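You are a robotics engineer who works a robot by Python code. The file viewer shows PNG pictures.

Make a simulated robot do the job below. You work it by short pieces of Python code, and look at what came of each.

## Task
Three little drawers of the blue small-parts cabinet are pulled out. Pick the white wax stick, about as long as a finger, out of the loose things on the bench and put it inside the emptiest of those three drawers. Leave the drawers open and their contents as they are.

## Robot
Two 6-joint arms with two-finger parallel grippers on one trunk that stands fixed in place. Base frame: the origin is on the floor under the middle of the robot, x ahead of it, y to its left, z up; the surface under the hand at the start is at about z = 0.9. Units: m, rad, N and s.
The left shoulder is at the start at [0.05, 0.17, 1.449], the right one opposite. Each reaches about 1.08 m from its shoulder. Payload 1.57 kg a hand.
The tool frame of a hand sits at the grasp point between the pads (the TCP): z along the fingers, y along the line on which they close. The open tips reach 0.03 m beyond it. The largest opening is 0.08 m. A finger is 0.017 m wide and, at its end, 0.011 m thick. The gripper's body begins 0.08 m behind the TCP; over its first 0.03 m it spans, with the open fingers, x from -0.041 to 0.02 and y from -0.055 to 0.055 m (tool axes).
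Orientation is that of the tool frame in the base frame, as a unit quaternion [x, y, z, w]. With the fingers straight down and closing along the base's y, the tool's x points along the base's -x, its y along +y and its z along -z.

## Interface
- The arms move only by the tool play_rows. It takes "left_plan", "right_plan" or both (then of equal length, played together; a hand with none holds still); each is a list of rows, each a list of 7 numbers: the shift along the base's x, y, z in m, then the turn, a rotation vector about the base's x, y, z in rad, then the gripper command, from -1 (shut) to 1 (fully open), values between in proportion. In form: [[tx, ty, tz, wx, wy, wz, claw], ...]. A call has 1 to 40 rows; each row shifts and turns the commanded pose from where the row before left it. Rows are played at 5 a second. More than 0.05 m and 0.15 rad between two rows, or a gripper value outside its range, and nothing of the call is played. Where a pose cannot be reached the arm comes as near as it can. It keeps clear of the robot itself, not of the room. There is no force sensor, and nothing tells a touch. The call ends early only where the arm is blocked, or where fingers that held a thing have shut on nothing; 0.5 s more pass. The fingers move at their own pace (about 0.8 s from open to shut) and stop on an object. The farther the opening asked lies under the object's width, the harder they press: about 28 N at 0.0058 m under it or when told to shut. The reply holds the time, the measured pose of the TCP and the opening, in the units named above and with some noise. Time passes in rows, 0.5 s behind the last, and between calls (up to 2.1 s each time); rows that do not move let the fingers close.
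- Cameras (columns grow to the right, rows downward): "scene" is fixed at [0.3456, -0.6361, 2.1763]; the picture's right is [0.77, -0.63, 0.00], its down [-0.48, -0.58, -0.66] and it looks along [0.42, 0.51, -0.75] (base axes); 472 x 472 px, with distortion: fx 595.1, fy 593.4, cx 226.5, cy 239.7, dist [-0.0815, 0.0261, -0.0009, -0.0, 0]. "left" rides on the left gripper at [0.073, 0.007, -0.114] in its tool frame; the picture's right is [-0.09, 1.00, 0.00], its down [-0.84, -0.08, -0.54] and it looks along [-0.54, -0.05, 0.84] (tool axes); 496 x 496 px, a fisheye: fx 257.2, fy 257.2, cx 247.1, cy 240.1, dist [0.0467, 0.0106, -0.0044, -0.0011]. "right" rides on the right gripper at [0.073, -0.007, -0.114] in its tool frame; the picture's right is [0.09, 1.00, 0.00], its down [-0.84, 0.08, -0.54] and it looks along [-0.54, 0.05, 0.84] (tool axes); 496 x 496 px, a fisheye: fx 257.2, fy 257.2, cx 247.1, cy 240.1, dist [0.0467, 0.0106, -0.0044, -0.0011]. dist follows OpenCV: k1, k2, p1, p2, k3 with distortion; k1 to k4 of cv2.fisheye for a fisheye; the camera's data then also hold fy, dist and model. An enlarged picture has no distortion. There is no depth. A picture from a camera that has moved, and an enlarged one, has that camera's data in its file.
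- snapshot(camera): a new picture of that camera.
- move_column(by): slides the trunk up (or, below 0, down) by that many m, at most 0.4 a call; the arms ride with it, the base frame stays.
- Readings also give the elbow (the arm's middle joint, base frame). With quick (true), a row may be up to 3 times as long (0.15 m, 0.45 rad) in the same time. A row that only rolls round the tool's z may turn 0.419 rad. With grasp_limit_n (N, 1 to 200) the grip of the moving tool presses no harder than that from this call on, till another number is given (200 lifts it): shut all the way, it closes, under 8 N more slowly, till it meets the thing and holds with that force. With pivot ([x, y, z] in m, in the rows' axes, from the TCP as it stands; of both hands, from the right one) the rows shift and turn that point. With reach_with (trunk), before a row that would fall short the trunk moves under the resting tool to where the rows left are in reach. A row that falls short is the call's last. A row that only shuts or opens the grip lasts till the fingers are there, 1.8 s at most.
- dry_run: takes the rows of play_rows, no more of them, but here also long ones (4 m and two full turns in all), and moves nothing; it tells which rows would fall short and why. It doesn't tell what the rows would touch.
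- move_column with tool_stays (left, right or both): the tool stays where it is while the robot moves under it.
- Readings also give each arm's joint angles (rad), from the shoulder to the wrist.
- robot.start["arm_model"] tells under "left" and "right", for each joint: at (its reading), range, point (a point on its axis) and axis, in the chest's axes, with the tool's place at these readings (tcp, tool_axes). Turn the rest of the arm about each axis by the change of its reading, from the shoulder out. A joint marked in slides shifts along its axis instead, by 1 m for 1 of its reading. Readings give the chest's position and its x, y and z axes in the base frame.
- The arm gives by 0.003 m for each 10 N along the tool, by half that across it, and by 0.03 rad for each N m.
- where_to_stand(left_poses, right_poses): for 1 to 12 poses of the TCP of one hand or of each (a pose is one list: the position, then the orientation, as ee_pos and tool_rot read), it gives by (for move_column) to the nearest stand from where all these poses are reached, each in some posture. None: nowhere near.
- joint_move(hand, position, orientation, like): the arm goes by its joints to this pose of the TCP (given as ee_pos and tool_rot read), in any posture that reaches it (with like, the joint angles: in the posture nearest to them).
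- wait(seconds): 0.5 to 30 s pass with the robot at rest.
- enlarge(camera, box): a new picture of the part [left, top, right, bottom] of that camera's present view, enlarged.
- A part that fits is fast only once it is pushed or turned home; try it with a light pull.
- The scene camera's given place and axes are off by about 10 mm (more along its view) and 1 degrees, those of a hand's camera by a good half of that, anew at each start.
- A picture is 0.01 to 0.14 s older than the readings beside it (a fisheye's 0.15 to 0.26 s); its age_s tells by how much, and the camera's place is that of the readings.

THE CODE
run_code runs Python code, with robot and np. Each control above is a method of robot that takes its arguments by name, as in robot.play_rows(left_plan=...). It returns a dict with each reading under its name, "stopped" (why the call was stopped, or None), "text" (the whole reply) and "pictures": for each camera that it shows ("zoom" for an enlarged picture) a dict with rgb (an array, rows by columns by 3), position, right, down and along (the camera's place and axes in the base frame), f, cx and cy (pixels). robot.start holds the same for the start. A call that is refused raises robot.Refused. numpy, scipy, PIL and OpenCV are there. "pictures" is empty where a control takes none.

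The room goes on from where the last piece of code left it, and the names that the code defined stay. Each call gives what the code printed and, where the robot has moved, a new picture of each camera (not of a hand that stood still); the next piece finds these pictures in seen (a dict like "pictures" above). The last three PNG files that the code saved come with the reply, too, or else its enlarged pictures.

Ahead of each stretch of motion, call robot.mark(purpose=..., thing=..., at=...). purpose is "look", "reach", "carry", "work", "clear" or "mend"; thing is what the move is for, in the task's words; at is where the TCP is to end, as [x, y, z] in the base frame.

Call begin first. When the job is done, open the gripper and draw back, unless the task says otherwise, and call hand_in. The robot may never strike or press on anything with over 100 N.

Request:
begin()

```text
The code runs in /workdir/runs/start0.
t: 0.0
left_ee_pos: [0.7929, 0.1698, 1.2276]
left_tool_rot: [0.0, 1.0, 0.001, -0.001]
left_gripper_width: 0.0797
left_joint angles: [0.0, 0.0, 0.141, 0.199, 0.0, -1.571, 0.0]
left_elbow: [0.6913, 0.1684, 1.4497]
right_ee_pos: [0.7933, -0.1697, 1.228]
right_tool_rot: [0.0, 1.0, 0.001, 0.0]
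right_gripper_width: 0.0799
right_joint angles: [0.0, 0.0, 0.148, 0.194, 0.0, -1.571, 0.0]
right_elbow: [0.6924, -0.1707, 1.4504]
trunk travel left (down, up): [-0.954, 0.016]
chest position: [0.0028, 0.0008, 1.4484]
chest axes: [[1.0, 0.0, -0.0018], [0.0, 1.0, 0.0], [0.0018, 0.0, 1.0]]
at 0 s; pictures: scene, right, left
```

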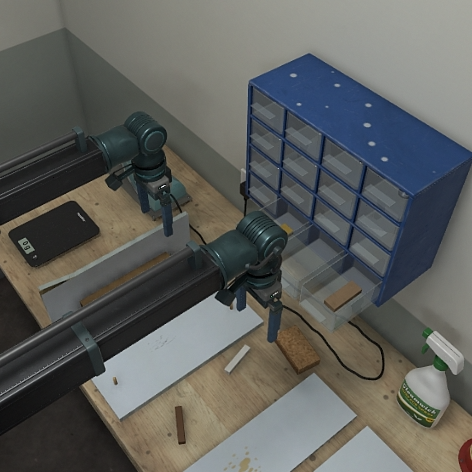

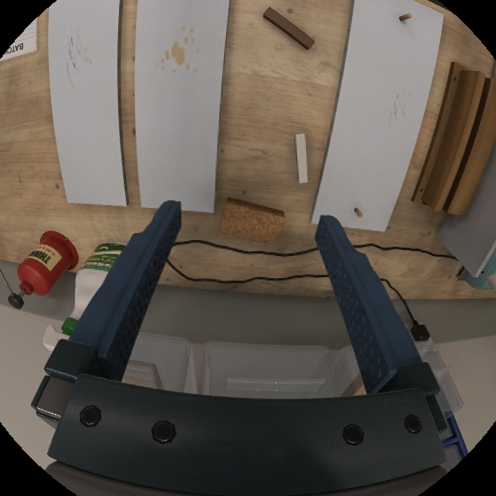

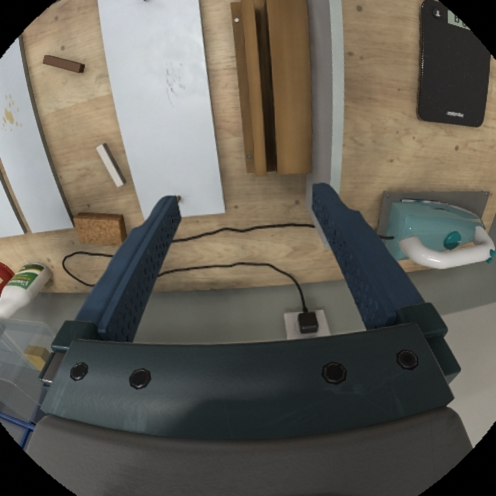

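```python
print(robot.start.keys())
for k,v in robot.start['pictures'].items():
    print(k,{a:b for a,b in v.items() if a!='rgb'})
print(robot.start['arm_model'])
z1=robot.enlarge(camera='scene',box=[250,190,400,340])
z2=robot.enlarge(camera='scene',box=[160,300,330,470])
z3=robot.enlarge(camera='right',box=[250,110,350,210])
print(z1['text'])
```

```text
dict_keys(['stopped', 'text', 't', 'left_ee_pos', 'left_tool_rot', 'left_gripper_width', 'left_joint angles', 'left_elbow', 'right_ee_pos', 'right_tool_rot', 'right_gripper_width', 'right_joint angles', 'right_elbow', 'trunk travel left (down, up)', 'chest position', 'chest axes', 'pictures', 'arm_model'])
scene {'position': array([ 0.3456, -0.6361,  2.1763]), 'right': array([ 0.7739, -0.6333,  0.    ]), 'down': array([-0.4767, -0.5826, -0.6583]), 'along': array([ 0.4169,  0.5095, -0.7527]), 'f': 595.1, 'cx': 226.5, 'cy': 239.7, 'fy': 593.4, 'dist': array([-0.0815,  0.0261, -0.0009, -0.    ,  0.    ]), 'model': 'radial', 'age_s': 0.125}
right {'position': array([ 0.7211, -0.1764,  1.3417]), 'right': array([-0.0923,  0.9958,  0.0019]), 'down': array([0.837 , 0.0764, 0.5419]), 'along': array([ 0.5394,  0.0517, -0.8404]), 'f': 257.2, 'cx': 247.1, 'cy': 240.1, 'fy': 257.2, 'dist': array([ 0.0467,  0.0106, -0.0044, -0.0011]), 'model': 'fisheye', 'age_s': 0.233}
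left {'position': array([0.7212, 0.1753, 1.341 ]), 'right': array([9.130e-02, 9.959e-01, 1.000e-04]), 'down': array([ 0.8378, -0.0768,  0.5405]), 'along': array([ 0.5383, -0.0493, -0.8414]), 'f': 257.2, 'cx': 247.1, 'cy': 240.1, 'fy': 257.2, 'dist': array([ 0.0467,  0.0106, -0.0044, -0.0011]), 'model': 'fisheye', 'age_s': 0.238}
{'left': {'at': [0.0, 0.0, 0.14172, 0.19967, 0.0, -1.5701, 0.0], 'range': [[-1.8675, 1.8675], [0.0, 0.0], [0.0, 0.24435], [0.0, 0.24435], [-2.86234, 2.86234], [-2.00713, 2.00713], [-3.00197, 3.00197]], 'point': [[0.0476, 0.17, -0.1092], [0.0474, 0.17, 0.0008], [0.4692, 0.17, 0.0016], [0.6889, 0.17, 0.0019], [0.6889, 0.17, 0.0019], [0.7889, 0.17, 0.0021], [0.7891, 0.17, -0.0629]], 'axis': [[-0.0018, 0.0, 1.0], [0.0, 0.0, 0.0], [1.0, 0.0, 0.0018], [1.0, 0.0, 0.0018], [-1.0, 0.0, -0.0018], [0.0, -1.0, 0.0], [-0.0024, 0.0, 1.0]], 'slides': [False, False, True, True, False, False, False], 'tcp': [0.7894, 0.17, -0.2179], 'tool_axes': [[-1.0, 0.0, -0.0024], [0.0, 1.0, 0.0], [0.0024, 0.0, -1.0]]}, 'right': {'at': [0.0, 0.00017, 0.148, 0.19338, 0.0, -1.5701, 0.0], 'range': [[-1.8675, 1.8675], [0.0, 0.0], [0.0, 0.24435], [0.0, 0.24435], [-2.86234, 2.86234], [-2.00713, 2.00713], [-3.00197, 3.00197]], 'point': [[0.0476, -0.17, -0.1092], [0.0474, -0.17, 0.0008], [0.4755, -0.17, 0.0016], [0.6889, -0.17, 0.0019], [0.6889, -0.17, 0.0019], [0.7889, -0.17, 0.0021], [0.789, -0.17, -0.0629]], 'axis': [[0.0018, 0.0, -1.0], [0.0, 0.0, 0.0], [1.0, 0.0, 0.0018], [1.0, 0.0, 0.0018], [1.0, 0.0, 0.0018], [0.0, -1.0, 0.0001], [0.0025, -0.0001, -1.0]], 'slides': [False, False, True, True, False, False, False], 'tcp': [0.7894, -0.17, -0.2179], 'tool_axes': [[-1.0, 0.0, -0.0025], [0.0, 1.0, -0.0001], [0.0025, -0.0001, -1.0]]}}
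3.11 times; it has an f, cx and cy of its own
at 0 s; pictures: 002_zoom.png, 003_zoom.png, 004_zoom.png
```

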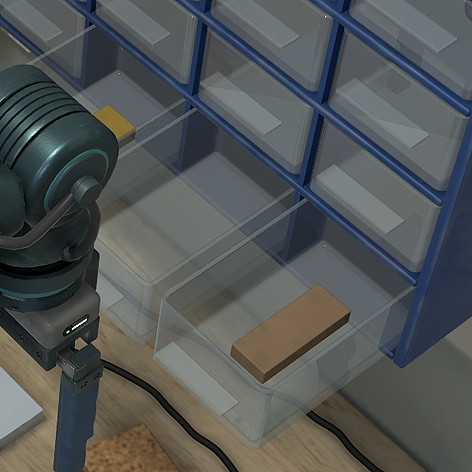

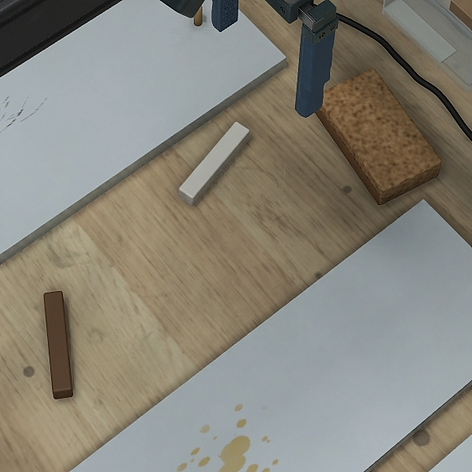

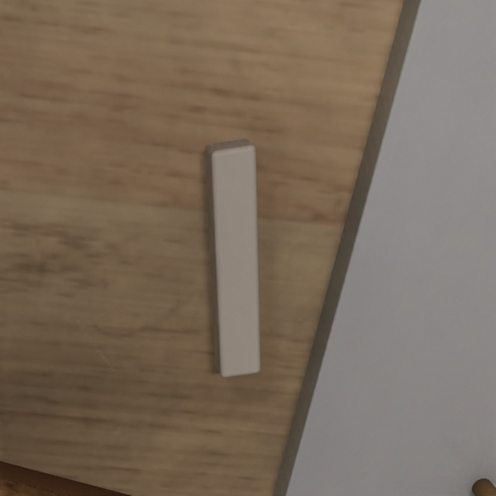

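```python
import cv2
from PIL import Image, ImageDraw
from scipy.spatial.transform import Rotation as Rot
S=robot.start['pictures']
def ray(p,u,v):
    fy=p.get('fy',p['f'])
    K=np.array([[p['f'],0,p['cx']],[0,fy,p['cy']],[0,0,1.]])
    pt=np.array([[[u,v]]],float)
    m=p.get('model')
    if m=='fisheye': x,y=cv2.fisheye.undistortPoints(pt,K,np.array(p['dist'],float))[0,0]
    elif m=='radial': x,y=cv2.undistortPoints(pt,K,np.array(p['dist'],float))[0,0]
    else: x,y=(u-p['cx'])/p['f'],(v-p['cy'])/fy
    d=x*np.array(p['right'])+y*np.array(p['down'])+np.array(p['along'])
    return np.array(p['position'],float),d/np.linalg.norm(d)
def proj(p,X):
    X=np.atleast_2d(np.array(X,float))-p['position']
    c=np.stack([X@p['right'],X@p['down'],X@p['along']],1)
    fy=p.get('fy',p['f'])
    K=np.array([[p['f'],0,p['cx']],[0,fy,p['cy']],[0,0,1.]])
    m=p.get('model')
    if m=='fisheye':
        r=np.hypot(c[:,0],c[:,1]); th=np.arctan2(r,c[:,2]); k=p['dist']
        td=th*(1+k[0]*th**2+k[1]*th**4+k[2]*th**6+k[3]*th**8)
        return np.stack([p['cx']+p['f']*td*c[:,0]/r,p['cy']+fy*td*c[:,1]/r],1)
    dist=np.array(p['dist'],float) if m=='radial' else np.zeros(5)
    return cv2.projectPoints(c,np.zeros(3),np.zeros(3),K,dist)[0][:,0]
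def onz(p,u,v,z):
    o,d=ray(p,u,v); return o+d*(z-o[2])/d[2]
def tri(*obs):
    A=np.zeros((3,3));b=np.zeros(3);rs=[]
    for p,u,v in obs:
        o,d=ray(p,u,v);M=np.eye(3)-np.outer(d,d);A+=M;b+=M@o;rs.append((o,M))
    X=np.linalg.solve(A,b)
    return X,[float(np.linalg.norm(M@(X-o))) for o,M in rs]
np.set_printoptions(precision=4,suppress=True)
Z1=z1['pictures']['zoom'];Z2=z2['pictures']['zoom'];Z3=z3['pictures']['zoom']
print({a:b for a,b in Z1.items() if a!='rgb'})
Z4=robot.enlarge(camera='left',box=[60,115,160,215])['pictures']['zoom']
Z5=robot.enlarge(camera='right',box=[100,230,400,496])['pictures']['zoom']
Z6=robot.enlarge(camera='left',box=[0,300,110,440])['pictures']['zoom']
```

```text
{'position': array([ 0.3456, -0.6361,  2.1763]), 'right': array([ 0.7739, -0.6333,  0.    ]), 'down': array([-0.4767, -0.5826, -0.6583]), 'along': array([ 0.4169,  0.5095, -0.7527]), 'f': 1850.4, 'cx': -73.1, 'cy': 155.9, 'age_s': 0.125}
at 0 s; pictures: 005_zoom.png, 006_zoom.png, 007_zoom.png
```

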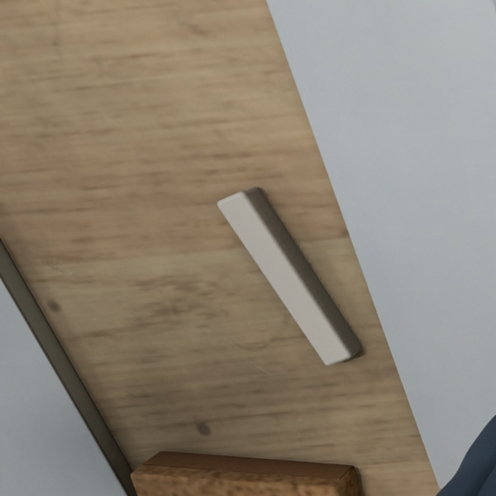

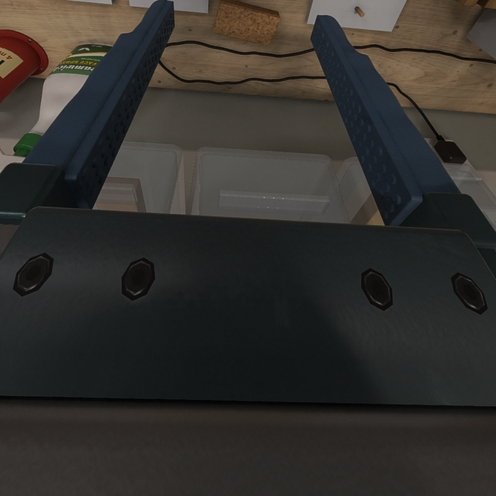

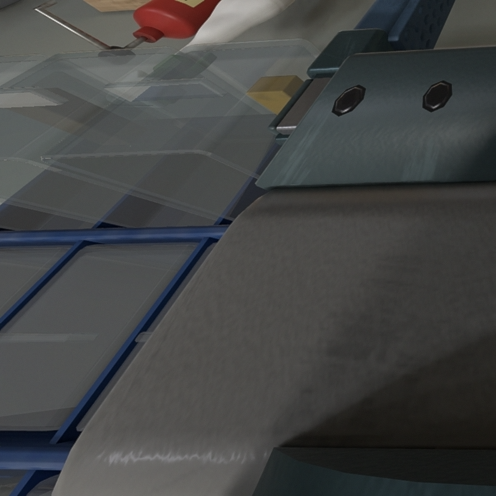

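```python
C=[((212,151),(218,203),(193,198)),((254,146),(244,192),(180,189)),((222,377),(328,365),(250,130)),((260,372),(353,355),(237,122))]
for a,b,c in C:
    print(tri((Z3,*a),(Z4,*b)),tri((Z3,*a),(Z4,*b),(Z2,*c)))
Z7=robot.enlarge(camera='scene',box=[290,245,385,340])['pictures']['zoom']
Z8=robot.enlarge(camera='scene',box=[255,190,340,275])['pictures']['zoom']
Z9=robot.enlarge(camera='right',box=[110,310,270,410])['pictures']['zoom']
print(Z9['rgb'].shape)
```

```text
(array([ 0.776, -0.093,  0.929]), [0.00522690643030194, 0.005226906430301821]) (array([ 0.7803, -0.1006,  0.9156]), [0.010422023915178918, 0.007947242016606964, 0.010652683661760342])
(array([ 0.7727, -0.0787,  0.9297]), [0.0054393016975622255, 0.005439301697562252]) (array([ 0.777 , -0.0862,  0.9161]), [0.010827343619092258, 0.008155325227252711, 0.011148670787103208])
(array([ 0.8557, -0.073 ,  0.9299]), [0.006290913304167447, 0.006290913304167458]) (array([ 0.8629, -0.0804,  0.9152]), [0.011540608075857686, 0.008902515566234486, 0.01085141934848469])
(array([ 0.8521, -0.0585,  0.9298]), [0.006547394979034307, 0.006547394979034065]) (array([ 0.8593, -0.0659,  0.9149]), [0.01201007016558414, 0.009187189308718537, 0.011470230565361006])
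(496, 496, 3)
at 0 s; pictures: 008_zoom.png, 009_zoom.png, 010_zoom.png
```

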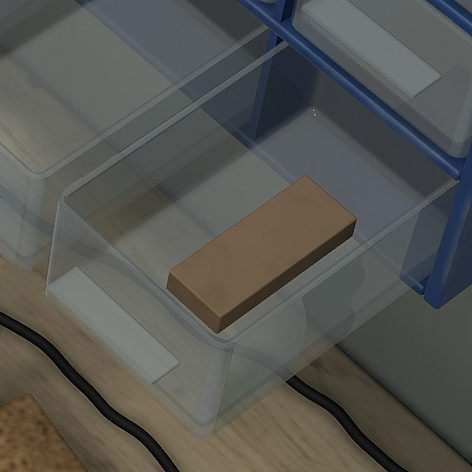

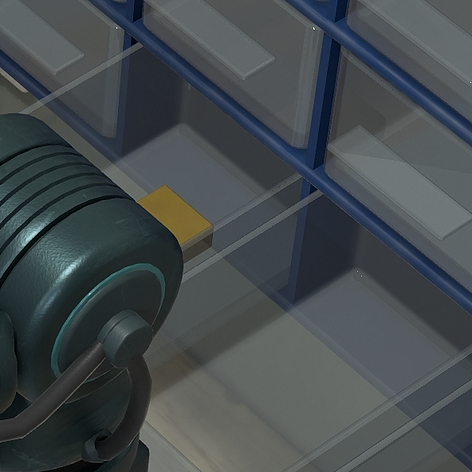

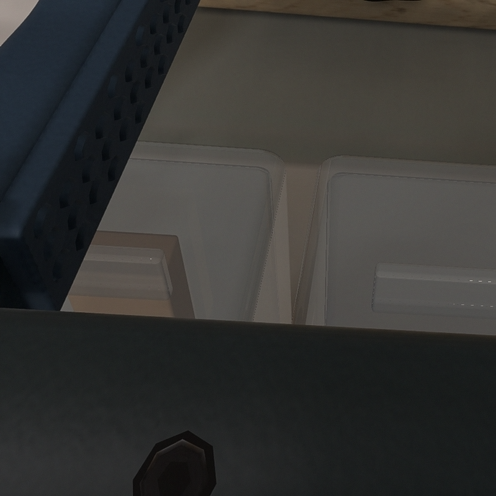

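```python
print(tri((Z9,325,158),(Z7,25,272)))
print(tri((Z9,283,153),(Z7,55,295)))
# yellow thing
print(Z6['f'],Z6['cx'],Z6['cy'],Z6['along'],Z6['right'])
def big(p,name,s=2,gain=1.0):
    im=cv2.resize(p['rgb'],None,fx=s,fy=s,interpolation=cv2.INTER_CUBIC)
    im=np.clip(im.astype(float)*gain,0,255).astype(np.uint8)
    Image.fromarray(im).save(name)
big(S['scene'],'a.png',2.5,1.3);big(S['right'],'b.png',2.5,1.3);big(S['left'],'c.png',2.5,1.3)
```

```text
(array([ 0.8787, -0.1949,  1.2291]), [0.005978786907341282, 0.005978786907341122])
(array([ 0.884 , -0.2078,  1.2239]), [0.006610052153600466, 0.006610052153600078])
262.9 563.6 -68.0 [ 0.5383 -0.0493 -0.8414] [0.0913 0.9959 0.0001]
at 0 s; pictures: a.png, b.png, c.png
```

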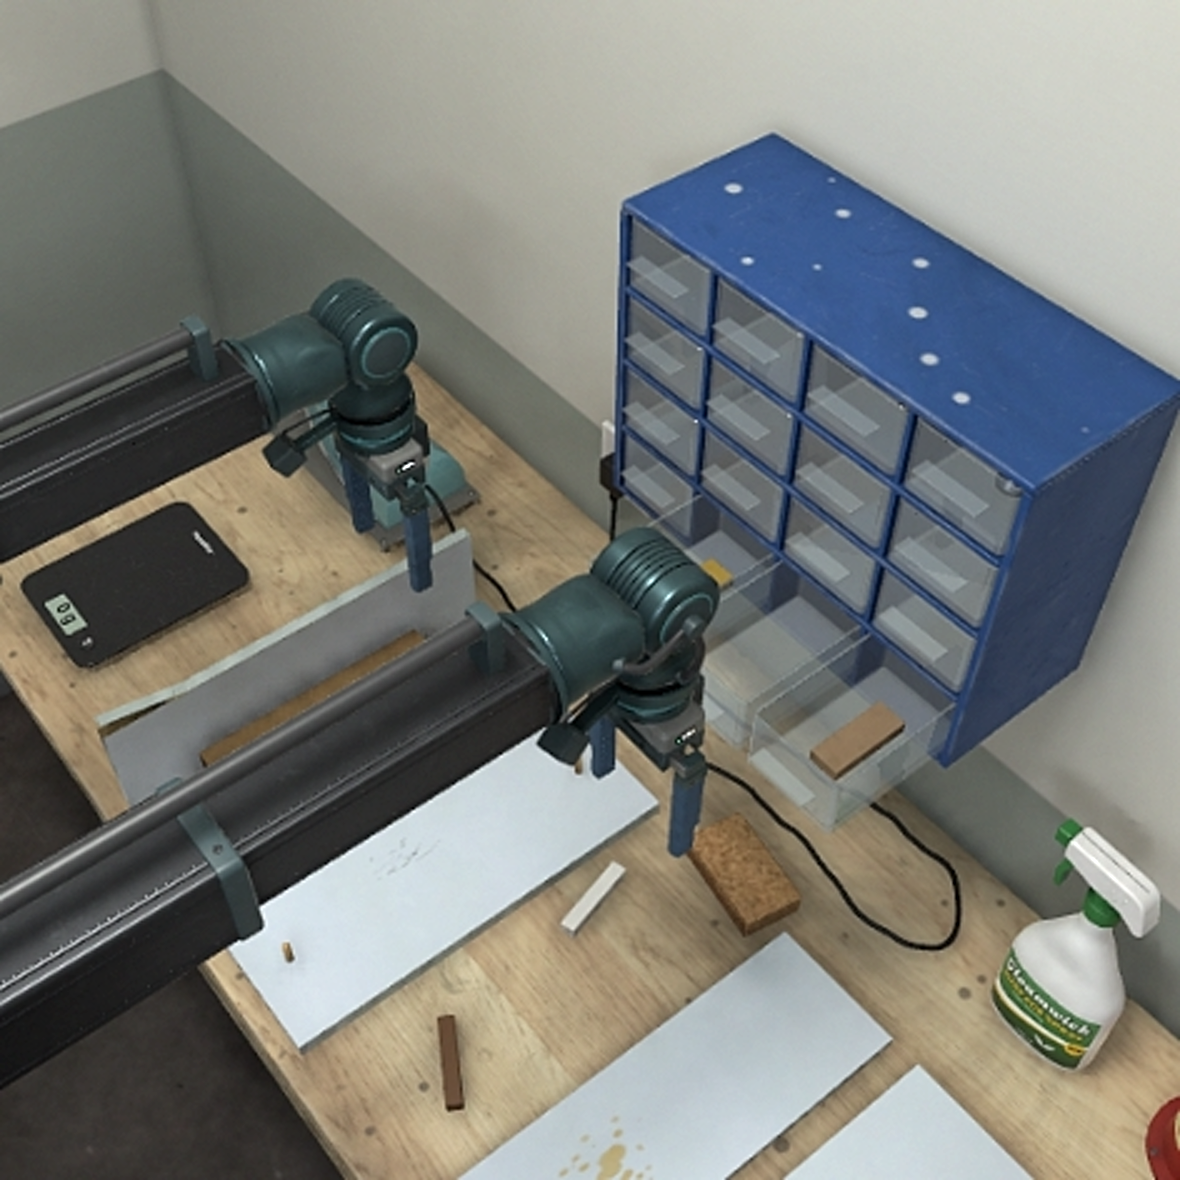

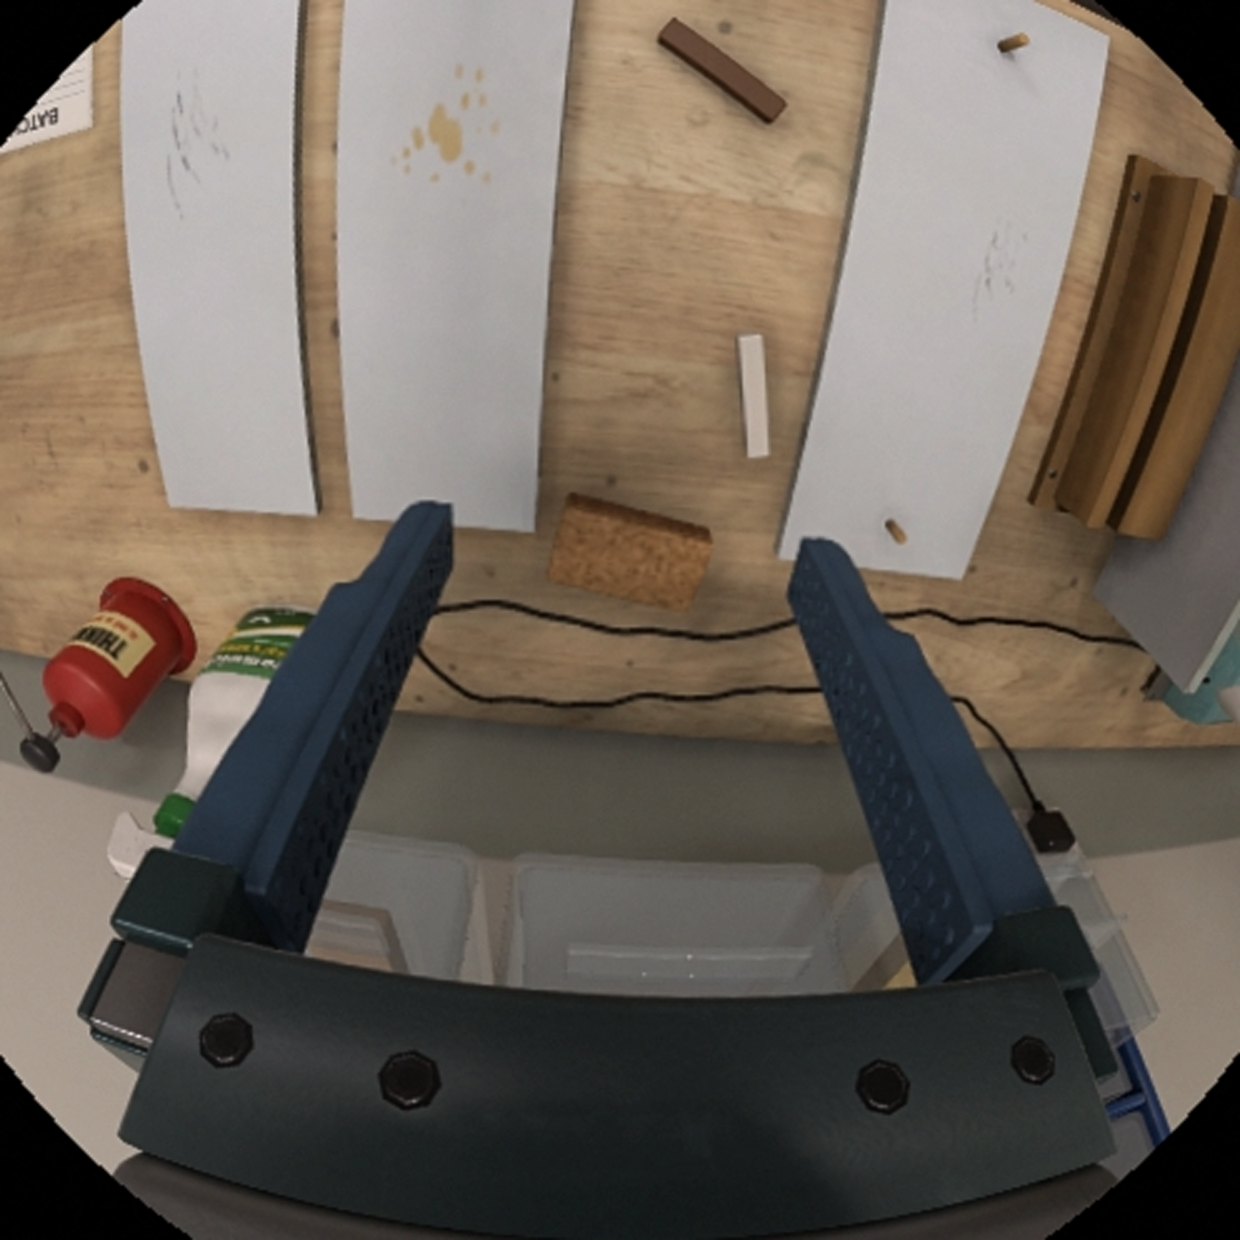

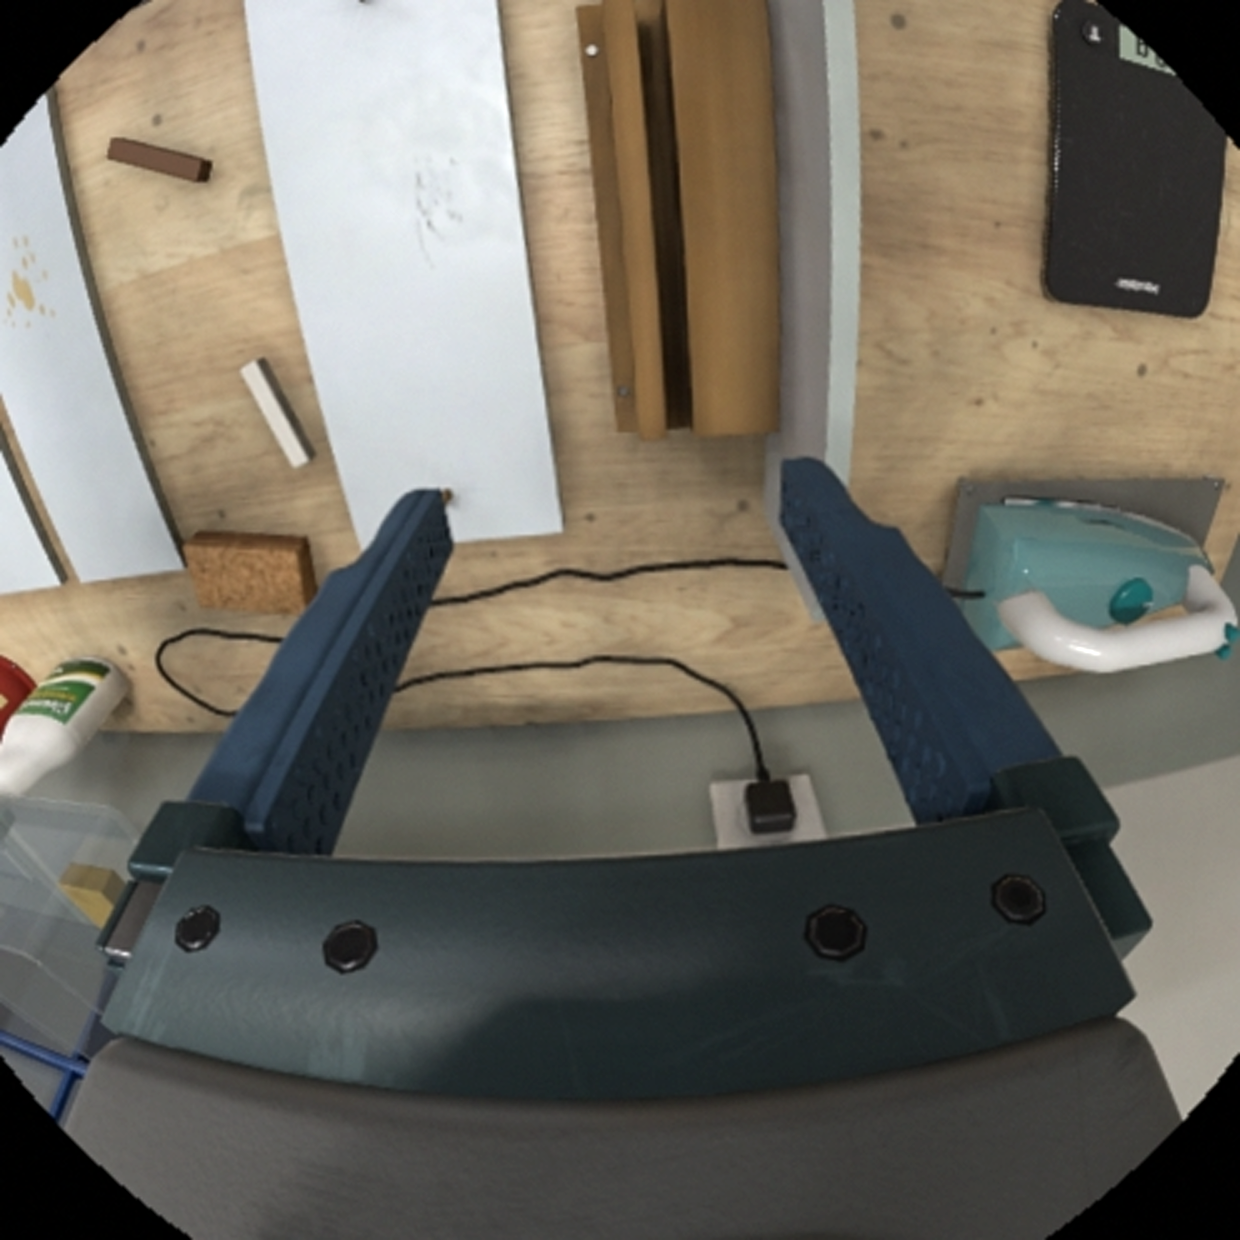

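```python
def dry(**k):
    try:
        r=robot.dry_run(**k); print(r['text']); return r
    except robot.Refused as e: print('REF',e)
r=dry(right_plan=[[0,0,-0.02,0,0,0,1]]*15)
print(r.keys())
dry(right_plan=[[0,0,-0.02,0,0,0,1]]*15,left_plan=[[0,0,-0.02,0,0,0,1]]*15)
dry(right_plan=[[0.022,0,0.002,0,-0.1,0,1]]*5)
print(robot.where_to_stand(right_poses=[[0.82,-0.08,0.935,0,1,0,0]])['text'])
print([m for m in dir(robot) if not m.startswith('_')])
```

```text
right hand would fall short: row 1, 2, 3, 4, 5, 6, 7, 8, 9, 10, 11, 12, 13, 14, 15 (row 1: the arm can't take that pose from this posture; short by 0.02 m and 0.0 rad; the last pose is in reach with the trunk moved by -0.3 m; with reach_with the robot looks for a place from which the rows are in reach)
dict_keys(['stopped', 'text', 'right hand would fall short', 'pictures'])
left hand would fall short: row 1, 2, 3, 4, 5, 6, 7, 8, 9, 10, 11, 12, 13, 14, 15 (row 1: the arm can't take that pose from this posture; short by 0.02 m and 0.0 rad; the last pose is in reach with the trunk moved by -0.3 m; with reach_with the robot looks for a place from which the rows are in reach)
right hand would fall short: row 1, 2, 3, 4, 5, 6, 7, 8, 9, 10, 11, 12, 13, 14, 15 (row 1: the arm can't take that pose from this posture; short by 0.02 m and 0.0 rad; the last pose is in reach with the trunk moved by -0.3 m; with reach_with the robot looks for a place from which the rows are in reach)
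right hand would fall short: row 3, 4, 5 (row 3: the arm can't take that pose from this posture; short by 0.011 m and 0.052 rad; no clear posture reaches the last pose from here; with reach_with the robot looks for a place from which the rows are in reach)
by: None
['Refused', 'start']
at 0 s; pictures: scene
```

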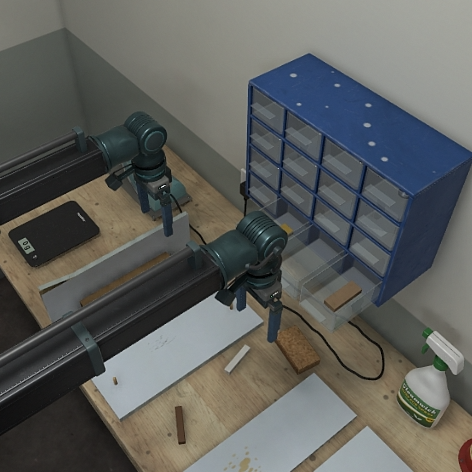

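```python
R0=Rot.from_quat([0,1,0,0])
def tool(yaw,pitch): # pitch forward from vertical, yaw about z
    return Rot.from_euler('z',yaw)*Rot.from_euler('y',-pitch)*R0
for pos,yaw,pit in [([0.82,-0.08,0.935],0,0),([0.79,-0.17,0.935],0,0),([0.82,-0.08,1.228],0,0),([0.82,-0.08,1.1],0,0),([0.82,-0.08,0.935],0.24,0.3),([0.82,-0.08,0.935],0.24,0.5),([0.95,-0.14,1.27],0,0.5),([0.95,-0.14,1.34],0,1.0)]:
    r=robot.where_to_stand(right_poses=[list(pos)+list(tool(yaw,pit).as_quat())]);print(pos,yaw,pit,r['text'])
dry(right_plan=[[0.027,0.09,0,0,0,0.24,1]])
dry(right_plan=[[0.027,0.09,-0.29,0,0,0.24,1]])
dry(right_plan=[[0,0,-0.005,0,0,0,1]]*4)
dry(right_plan=[[0,0,-0.005,0,0,0,1]]*4,left_plan=[[0,0,-0.005,0,0,0,1]]*4)
```

```text
[0.82, -0.08, 0.935] 0 0 by: None
[0.79, -0.17, 0.935] 0 0 by: None
[0.82, -0.08, 1.228] 0 0 by: 0.0
[0.82, -0.08, 1.1] 0 0 by: None
[0.82, -0.08, 0.935] 0.24 0.3 by: None
[0.82, -0.08, 0.935] 0.24 0.5 by: None
[0.95, -0.14, 1.27] 0 0.5 by: None
[0.95, -0.14, 1.34] 0 1.0 by: None
every row is in reach
right hand would fall short: row 1 (row 1: the arm can't take that pose from this posture; short by 0.304 m and 0.244 rad; no clear posture reaches the last pose from here; with reach_with the robot looks for a place from which the rows are in reach)
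right hand would fall short: row 1, 2, 3, 4 (row 1: the arm can't take that pose from this posture; short by 0.005 m and 0.0 rad; no clear posture reaches the last pose from here; with reach_with the robot looks for a place from which the rows are in reach)
left hand would fall short: row 1, 2, 3, 4 (row 1: the arm can't take that pose from this posture; short by 0.005 m and 0.0 rad; no clear posture reaches the last pose from here; with reach_with the robot looks for a place from which the rows are in reach)
right hand would fall short: row 1, 2, 3, 4 (row 1: the arm can't take that pose from this posture; short by 0.005 m and 0.0 rad; no clear posture reaches the last pose from here; with reach_with the robot looks for a place from which the rows are in reach)
at 0 s; pictures: scene
```

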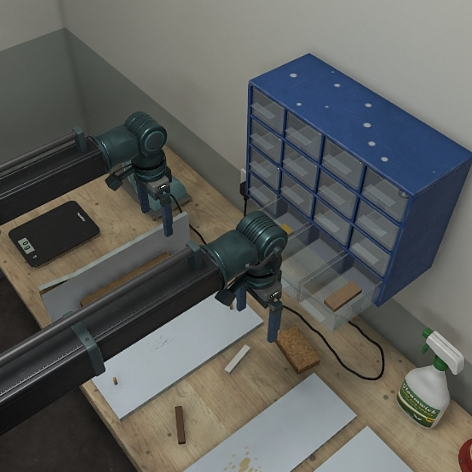

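```python
for pos,yaw,pit in [([0.82,-0.08,0.928],0.24,0),([0.82,-0.08,1.448-0.3-0.22*np.cos(0.4)],0.24,0.4)]:
    r=robot.where_to_stand(right_poses=[list(pos)+list(tool(yaw,pit).as_quat())]);print(pos,yaw,pit,r['text'])
# mosaics at high resolution: rectify each camera onto the bench plane
def tiles(cam,boxes):
    return [robot.enlarge(camera=cam,box=b)['pictures']['zoom'] for b in boxes]
def grid(x0,y0,x1,y1,s,st):
    return [[x,y,x+s,y+s] for x in range(x0,x1-s+1,st) for y in range(y0,y1-s+1,st)]
TS=tiles('scene',grid(0,0,472,472,136,112))
TR=tiles('right',grid(0,0,496,360,136,112))
TL=tiles('left',grid(0,0,496,360,136,112))
print(len(TS),len(TR),len(TL))
def rect(T,z,x0=0.5,x1=1.2,y0=-0.6,y1=0.6,res=0.001):
    xs=np.arange(x1,x0,-res);ys=np.arange(y1,y0,-res)
    X,Y=np.meshgrid(xs,ys,indexing='ij');P=np.stack([X,Y,np.full_like(X,z)],-1)
    out=np.zeros(X.shape+(3,),np.uint8);best=np.zeros(X.shape)
    for p in T:
        Q=P-p['position'];d=Q@p['along']
        u=(p['cx']+p['f']*(Q@p['right'])/d).astype(np.float32);v=(p['cy']+p['f']*(Q@p['down'])/d).astype(np.float32)
        h,w=p['rgb'].shape[:2]
        m=(d>0)&(u>0)&(v>0)&(u<w-1)&(v<h-1)&(p['f']>best)
        im=cv2.remap(p['rgb'],u,v,cv2.INTER_LINEAR)
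        out[m]=im[m];best[m]=p['f']
    return out
for n,T in (('a',TS),('b',TR),('c',TL)):
    Image.fromarray(rect(T,0.9)).save(n+'.png')
```

```text
[0.82, -0.08, 0.928] 0.24 0 by: -0.3
[0.82, -0.08, np.float64(0.9453665813193652)] 0.24 0.4 by: -0.3
16 12 12
at 0 s; pictures: scene, a.png, b.png, c.png
```

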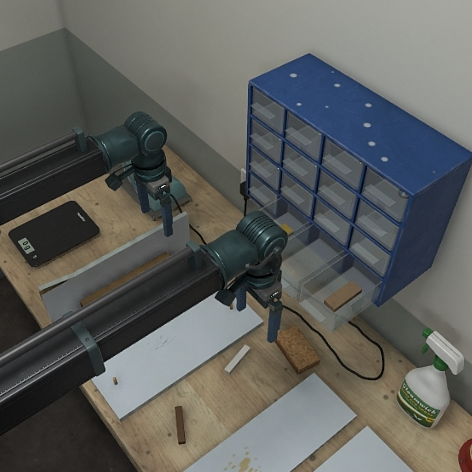

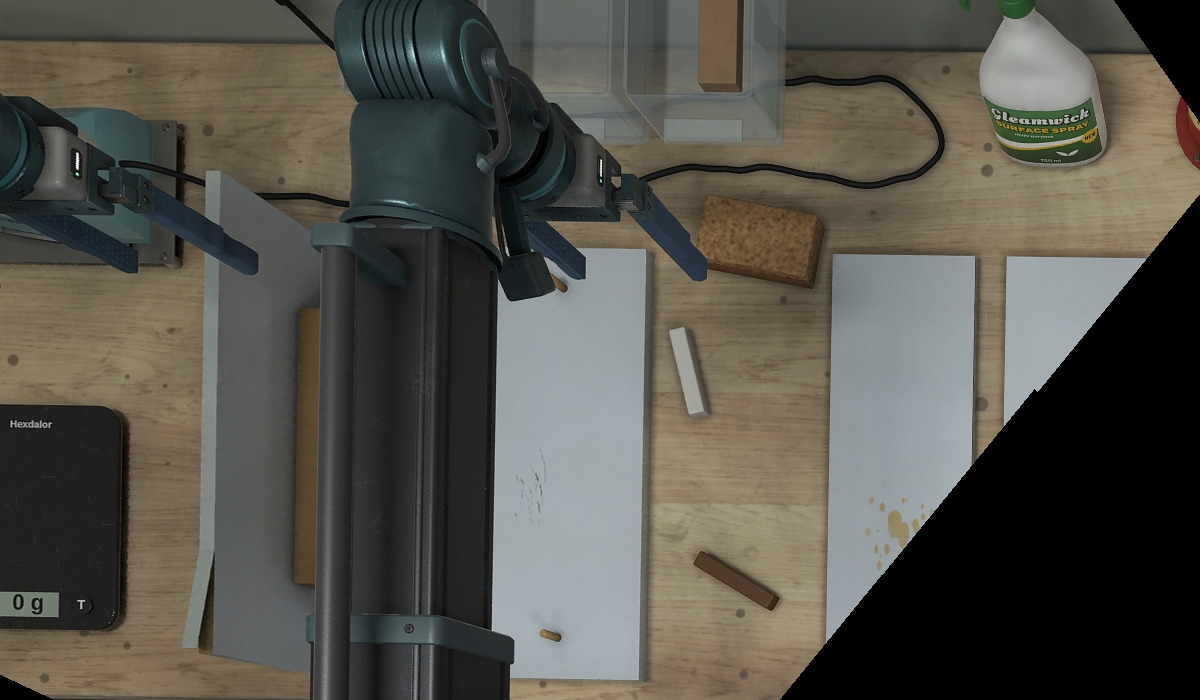

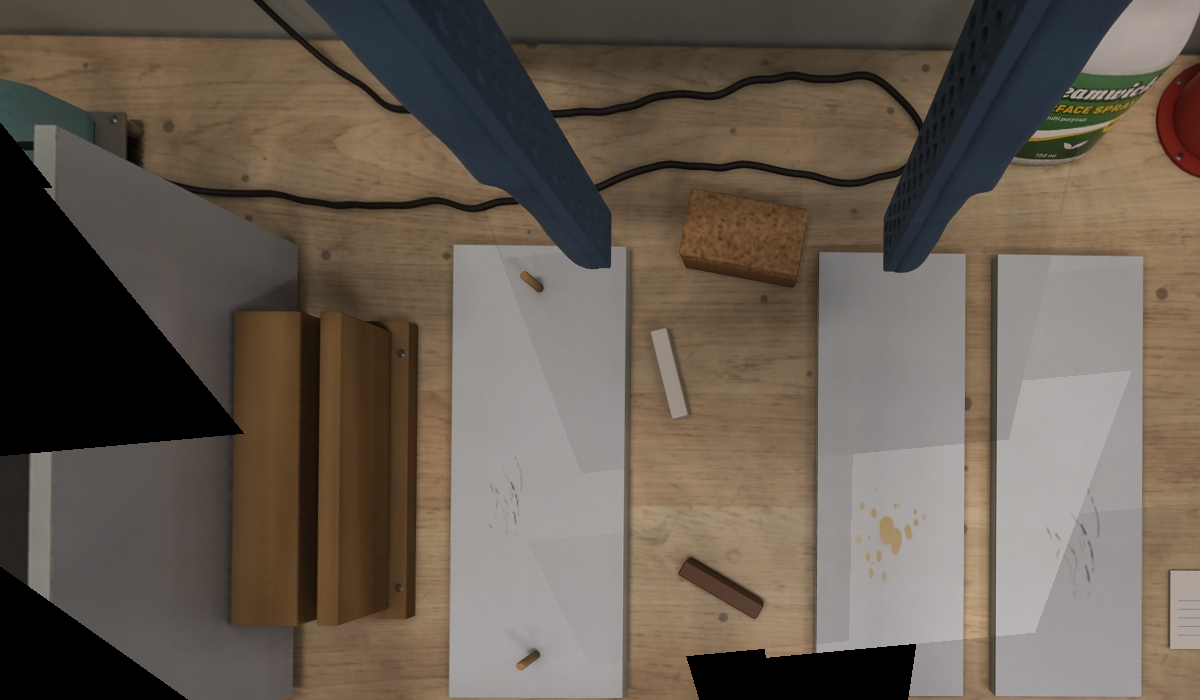

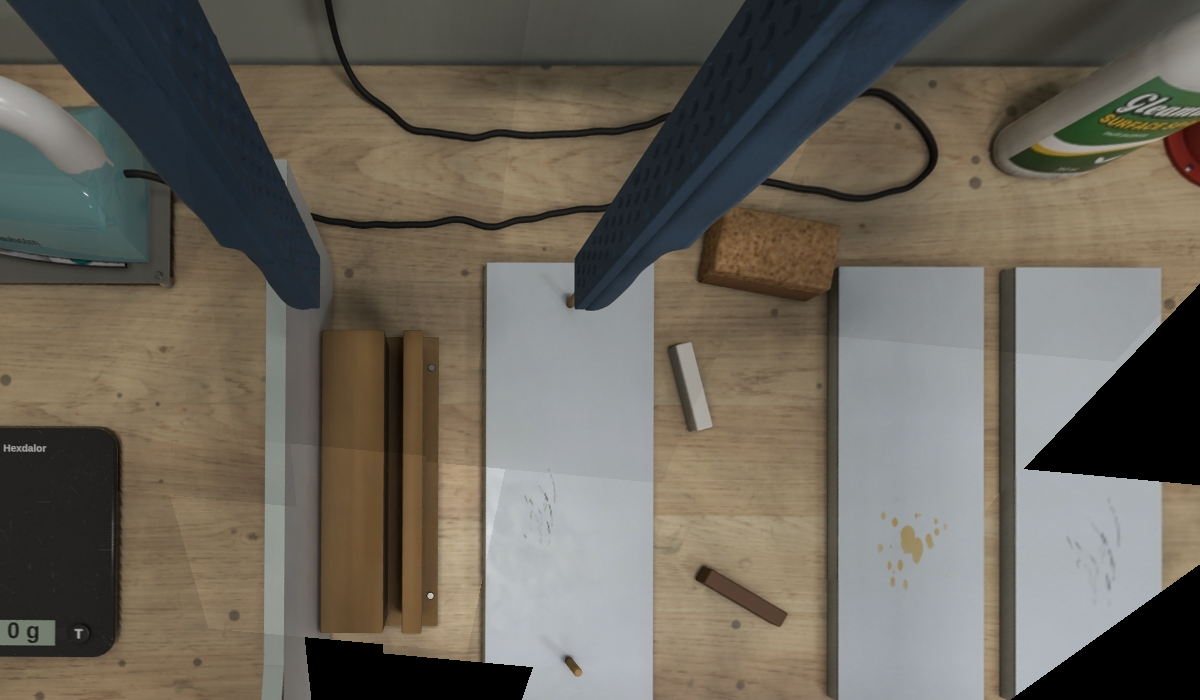

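```python
from scipy.optimize import least_squares
def camR(p): return np.stack([p['right'],p['down'],p['along']],1).astype(float)
def dcam_from_rect(p,c,r):
    X=np.array([1.2-r*0.001,0.6-c*0.001,0.9]); d=camR(p).T@(X-p['position']); return d/np.linalg.norm(d)
def dcam(p,u,v):
    o,d=ray(p,u,v); return camR(p).T@d
F={ 'k1':((778,298),(764,299),(774,312)),'k2':((738,610),(723,617),(736,624)),'k3':((748,131),(733,131),None),
'k4':((946,70),(925,68),(931,85)),'k6':(None,(326,255),(349,273)),'k7':(None,(446,255),(467,273)),'k8':((208,130),(168,126),None),
'k9':((13,360),None,(5,380)),'k10':((171,330),None,(168,350)),'k11':((827,375),(809,374),(818,386)),'k12':((141,632),None,(141,662)),
'p1':((646,250),(626,247),None),'p2':((834,254),(820,253),(839,267)),'p3':((975,256),(965,254),(984,268)),'p4':((1007,257),(998,255),(1016,268)),'p5':(None,(454,245),(488,263)),'p6':(None,(1143,257),(1162,268)),
'u1':((220,171),(57,126),(287,160)),'s1':(None,(401,352),(431,368)),'s2':(None,(398,588),(430,596)),
'w1':((300,309),(236,311),(323,331)),}
OBS=[] # (cam, pic, dirInCam, pointname, sigma)
for n,o in F.items():
    for cam,q in zip(('scene','right','left'),o):
        if q: OBS.append((cam,S[cam],dcam_from_rect(S[cam],*q),n,0.0008 if cam=='scene' else 0.002))
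for i,(a,b,c) in enumerate(C):
    OBS+= [('right',Z3,dcam(Z3,*a),'c%d'%i,0.0015),('left',Z4,dcam(Z4,*b),'c%d'%i,0.0015),('scene',Z2,dcam(Z2,*c),'c%d'%i,0.0008)]
G1=robot.enlarge(camera='scene',box=[210,265,290,345])['pictures']['zoom']
G2=robot.enlarge(camera='scene',box=[100,160,180,240])['pictures']['zoom']
G3=robot.enlarge(camera='right',box=[140,150,356,280])['pictures']['zoom']
G4=robot.enlarge(camera='left',box=[140,130,356,260])['pictures']['zoom']
def side(ps,name,s=1.5,gain=1.4):
    ims=[cv2.resize(p['rgb'],None,fx=s,fy=s,interpolation=cv2.INTER_CUBIC) for p in ps]
    Image.fromarray(np.clip(np.hstack(ims)*gain,0,255).astype(np.uint8)).save(name)
side([G1,G2],'a.png');side([G3,G4],'b.png')
```

```text
at 0 s; pictures: a.png, b.png
```

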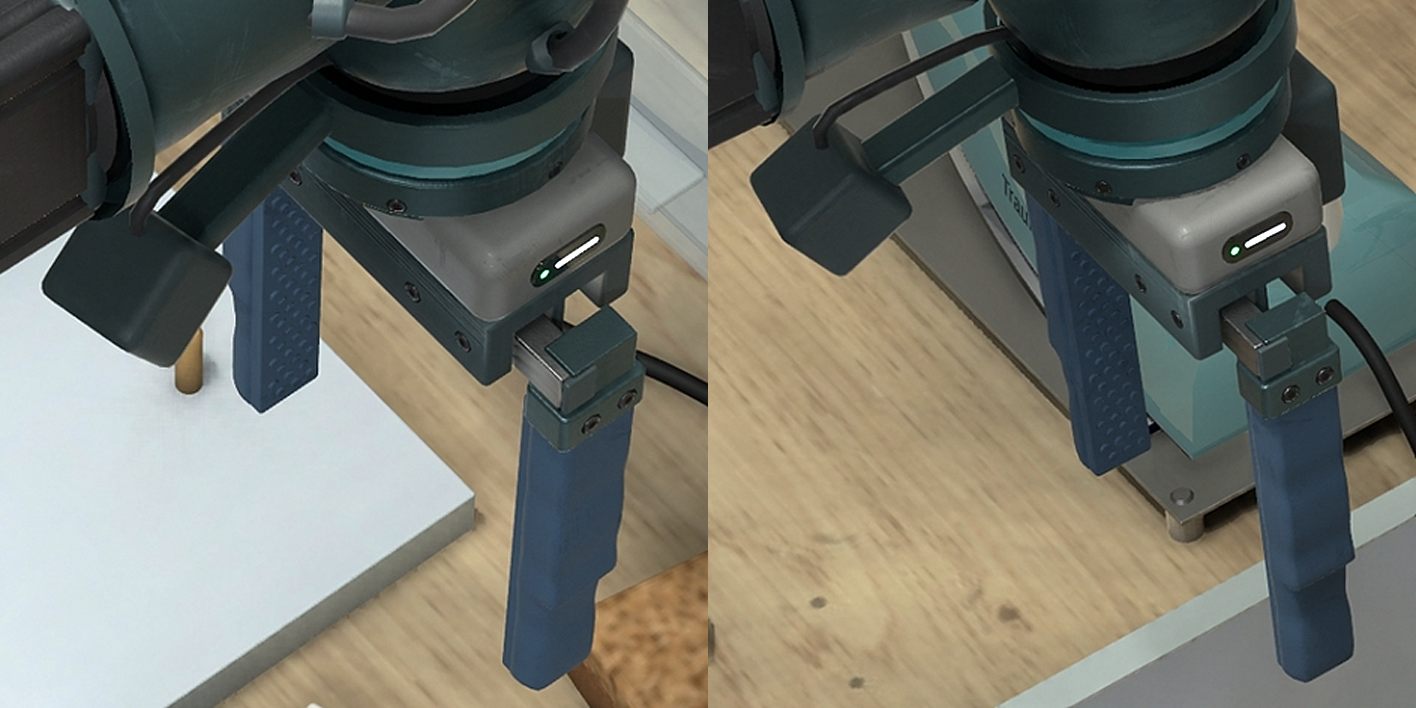

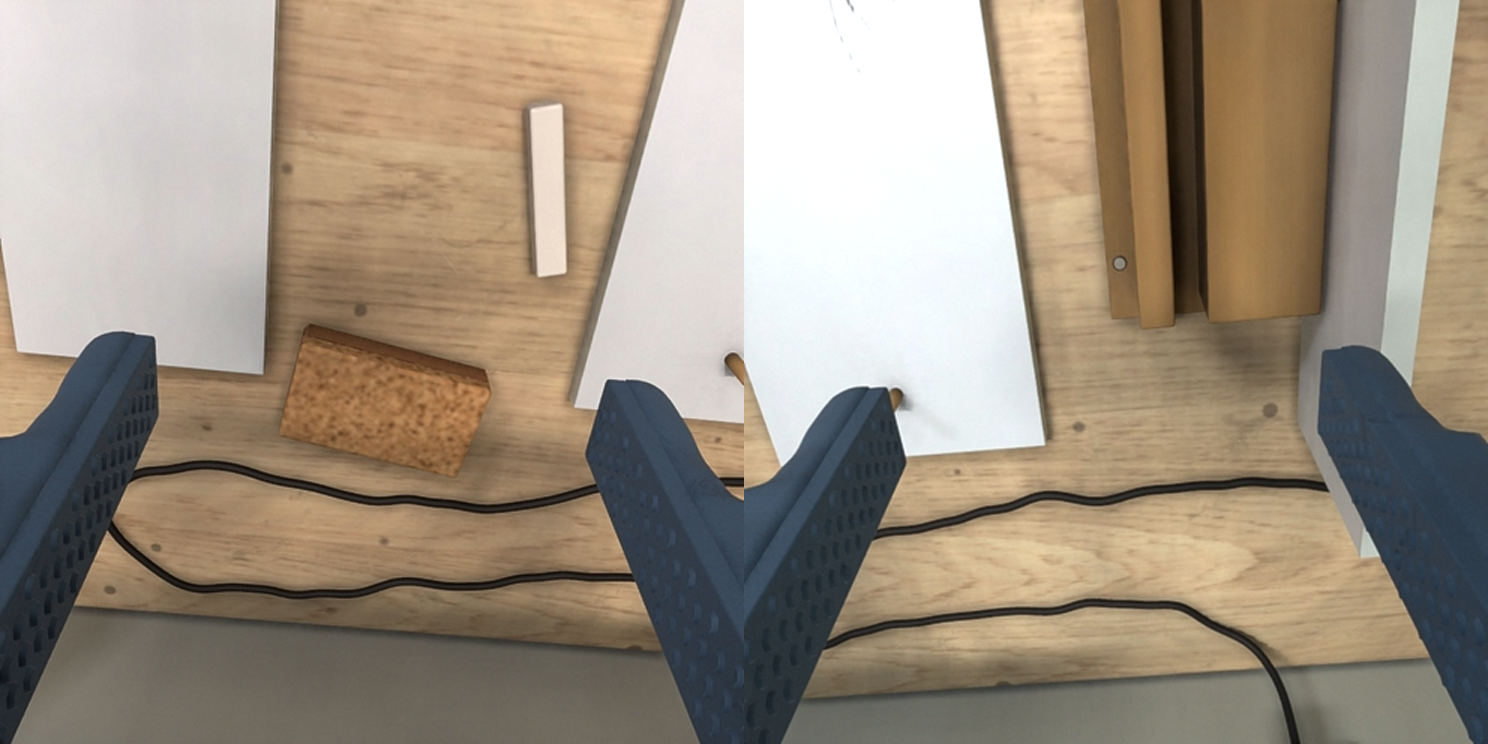

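```python
st=robot.start
def hp(r,h): return (np.array(r[h+'_ee_pos']),Rot.from_quat(r[h+'_tool_rot']).as_matrix(),r[h+'_gripper_width'])
HP={h:hp(st,h) for h in ('left','right')}
def us(u,v,s): return (u+0.5)/s-0.5,(v+0.5)/s-0.5
GO=[] # cam,pic,dir,handpose,feature,sigma
def g(cam,p,s,h,feat,u,v,sig): GO.append((cam,p,dcam(p,*us(u,v,s)),HP[h],feat,sig))
for f,(u,v) in zip([('t',1,-1),('t',-1,-1),('t',1,1),('t',-1,1)],[(154,337),(158,413),(607,380),(586,455)]): g('right',G3,1.5,'right',f,u,v,0.003)
for f,(u,v) in zip([('t',1,-1),('t',-1,-1),('t',1,1),('t',-1,1)],[(886,388),(906,459),(1323,351),(1318,424)]): g('left',G4,1.5,'left',f,u-744,v,0.003)
for f,(u,v) in zip([('t',1,1),('t',-1,1),('t',1,-1),('s',1,-1),('s',0,-1),('s',0,1)],[(261,413),(318,376),(503,664),(462,342),(413,292),(295,177)]): g('scene',G1,1.5,'right',f,u,v,0.0008)
for f,(u,v) in zip([('t',1,1),('t',-1,1),('t',1,-1),('s',1,-1),('s',0,-1),('s',0,1),('s',1,1)],[(1099,476),(1150,447),(1277,661),(1177,319),(1140,283),(1054,197),(1018,162)]): g('scene',G2,1.5,'left',f,u-708,v,0.0008)
sf=[('s',1,-1),('s',0,-1),('s',0,1),('s',1,1)]
for f,(u,v) in zip(sf,[(226,1039),(410,1080),(883,1087),(1033,1060)]): g('right',S['right'],2.5,'right',f,u,v,0.004)
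for f,(u,v) in zip(sf,[(197,928),(350,946),(835,932),(1018,898)]): g('left',S['left'],2.5,'left',f,u,v,0.004)
CAMS=['scene','right','left']
def solve(verbose=True):
    global CAL,PTS,GP,ZB,COV
    names=sorted({o[3] for o in OBS});ix={n:i for i,n in enumerate(names)}
    P0=[]
    for n in names:
        A=np.zeros((3,3));b=np.zeros(3)
        for o in OBS:
            if o[3]==n:
                d=camR(o[1])@o[2];M=np.eye(3)-np.outer(d,d);A+=M;b+=M@o[1]['position']
        P0.append(np.linalg.solve(A,b))
    x0=np.r_[np.zeros(18),[0.0085,0.028,0.02,0.02,0.038,-0.085,0.0],0.9,np.ravel(P0)]
    ci=np.array([CAMS.index(o[0]) for o in OBS+GO]);Rn=np.array([camR(o[1]) for o in OBS+GO]);Pn=np.array([o[1]['position'] for o in OBS+GO]);D=np.array([o[2] for o in OBS+GO]);sg=np.array([o[-1] for o in OBS+GO]);pi=[ix[o[3]] for o in OBS]
    kk=[ix[n] for n in names if n[0]=='k']
    def res(x):
        c=x[:18].reshape(3,6);gp=x[18:25];zb=x[25];P=x[26:].reshape(-1,3)
        Xg=[]
        for o in GO:
            t,R,w=o[3];f=o[4]
            q=[f[1]*gp[0],f[2]*(w/2+gp[6]),gp[1]] if f[0]=='t' else [gp[2],f[2]*gp[3+f[1]],gp[5]]
            Xg.append(t+R@q)
        X=np.vstack([P[pi],Xg])
        q=np.einsum('nji,nj->ni',Rn,X-Pn)-c[ci,:3]
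        q=Rot.from_rotvec(c[ci,3:]).inv().apply(q);q/=np.linalg.norm(q,axis=1)[:,None]
        r=((q-D)/sg[:,None]).ravel()
        pr=(c/np.array([[.007,.007,.015,.012,.012,.012],[.004,.004,.006,.007,.007,.007],[.004,.004,.006,.007,.007,.007]])).ravel()
        return np.r_[r,pr,(gp[0]-0.0085)/0.001,(gp[1]-0.03)/0.004,(gp[2]-0.02)/0.003,gp[6]/0.0005,(zb-0.9)/0.03,(P[kk,2]-zb)/0.0005]
    s=least_squares(res,x0,loss='soft_l1',f_scale=2,x_scale=0.01)
    c=s.x[:18].reshape(3,6);CAL=dict(zip(CAMS,c));PTS=dict(zip(names,s.x[26:].reshape(-1,3)));GP=s.x[18:25];ZB=s.x[25]
    COV=np.sqrt(np.diag(np.linalg.inv(s.jac.T@s.jac)))
    print(c,'\nsd',COV[:18].reshape(3,6),'\n',GP,COV[18:25],ZB,COV[25])
    r=np.linalg.norm(s.fun[:3*len(D)].reshape(-1,3),axis=1);print('rms',np.sqrt((r**2).mean()),[((OBS+GO)[i][0],(OBS+GO)[i][-2],round(r[i],1)) for i in np.argsort(-r)[:6]])
    if verbose:
        for n in names:
            if len(n)<5: print(n,PTS[n])
def fix(p,cam):
    c=CAL[cam];R=camR(p);q=dict(p);q['position']=p['position']+R@c[:3];R2=R@Rot.from_rotvec(c[3:]).as_matrix()
    q['right'],q['down'],q['along']=R2.T;return q
solve()
```

```text
[[ 0.008   0.0029  0.0206  0.0058 -0.0138 -0.0116]
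 [-0.0014 -0.0039  0.0069 -0.0059 -0.0051 -0.0121]
 [ 0.0015  0.0075  0.0033 -0.0088  0.0045 -0.0016]] 
sd [[0.0033 0.0033 0.0033 0.0024 0.0026 0.0021]
 [0.0002 0.0017 0.0027 0.0032 0.0017 0.0016]
 [0.0002 0.0017 0.0027 0.0031 0.0015 0.0016]] 
 [ 0.0078  0.0258  0.0198  0.0183  0.0333 -0.0932  0.0009] [0.0002 0.0032 0.0007 0.0002 0.0004 0.0031 0.0003] 0.9075320924209301 0.003435770056796482
rms 0.9087278972461741 [('scene', 'k12', np.float64(4.4)), ('left', 'k12', np.float64(2.7)), ('scene', 'k3', np.float64(2.7)), ('scene', 'k1', np.float64(2.2)), ('right', 'k3', np.float64(2.1)), ('right', 'k1', np.float64(1.7))]
c0 [ 0.7848 -0.0978  0.9187]
c1 [ 0.7815 -0.0836  0.9187]
c2 [ 0.8659 -0.0768  0.9194]
c3 [ 0.8624 -0.0624  0.9187]
k1 [ 0.8989 -0.1672  0.9076]
k10 [0.8595 0.4325 0.9076]
k11 [ 0.8261 -0.2128  0.9073]
k12 [0.5553 0.4549 0.9078]
k2 [ 0.5917 -0.1308  0.9074]
k3 [ 1.062  -0.1352  0.9076]
k4 [ 1.1266 -0.3248  0.9074]
k6 [0.9366 0.2524 0.9075]
k7 [0.9372 0.1362 0.9076]
k8 [1.0574 0.4021 0.9075]
k9 [0.8286 0.5922 0.9075]
p1 [ 0.9379 -0.0412  0.9246]
p2 [ 0.939  -0.2219  0.9175]
p3 [ 0.9387 -0.3597  0.9186]
p4 [ 0.9385 -0.391   0.9183]
p5 [0.9386 0.1175 0.9243]
p6 [ 0.9373 -0.5274  0.9208]
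s1 [0.8407 0.1713 0.9164]
s2 [0.62   0.1714 0.916 ]
u1 [0.9389 0.2671 1.0572]
w1 [0.8587 0.2644 0.9661]
at 0 s; pictures: none, as the robot has not moved
```

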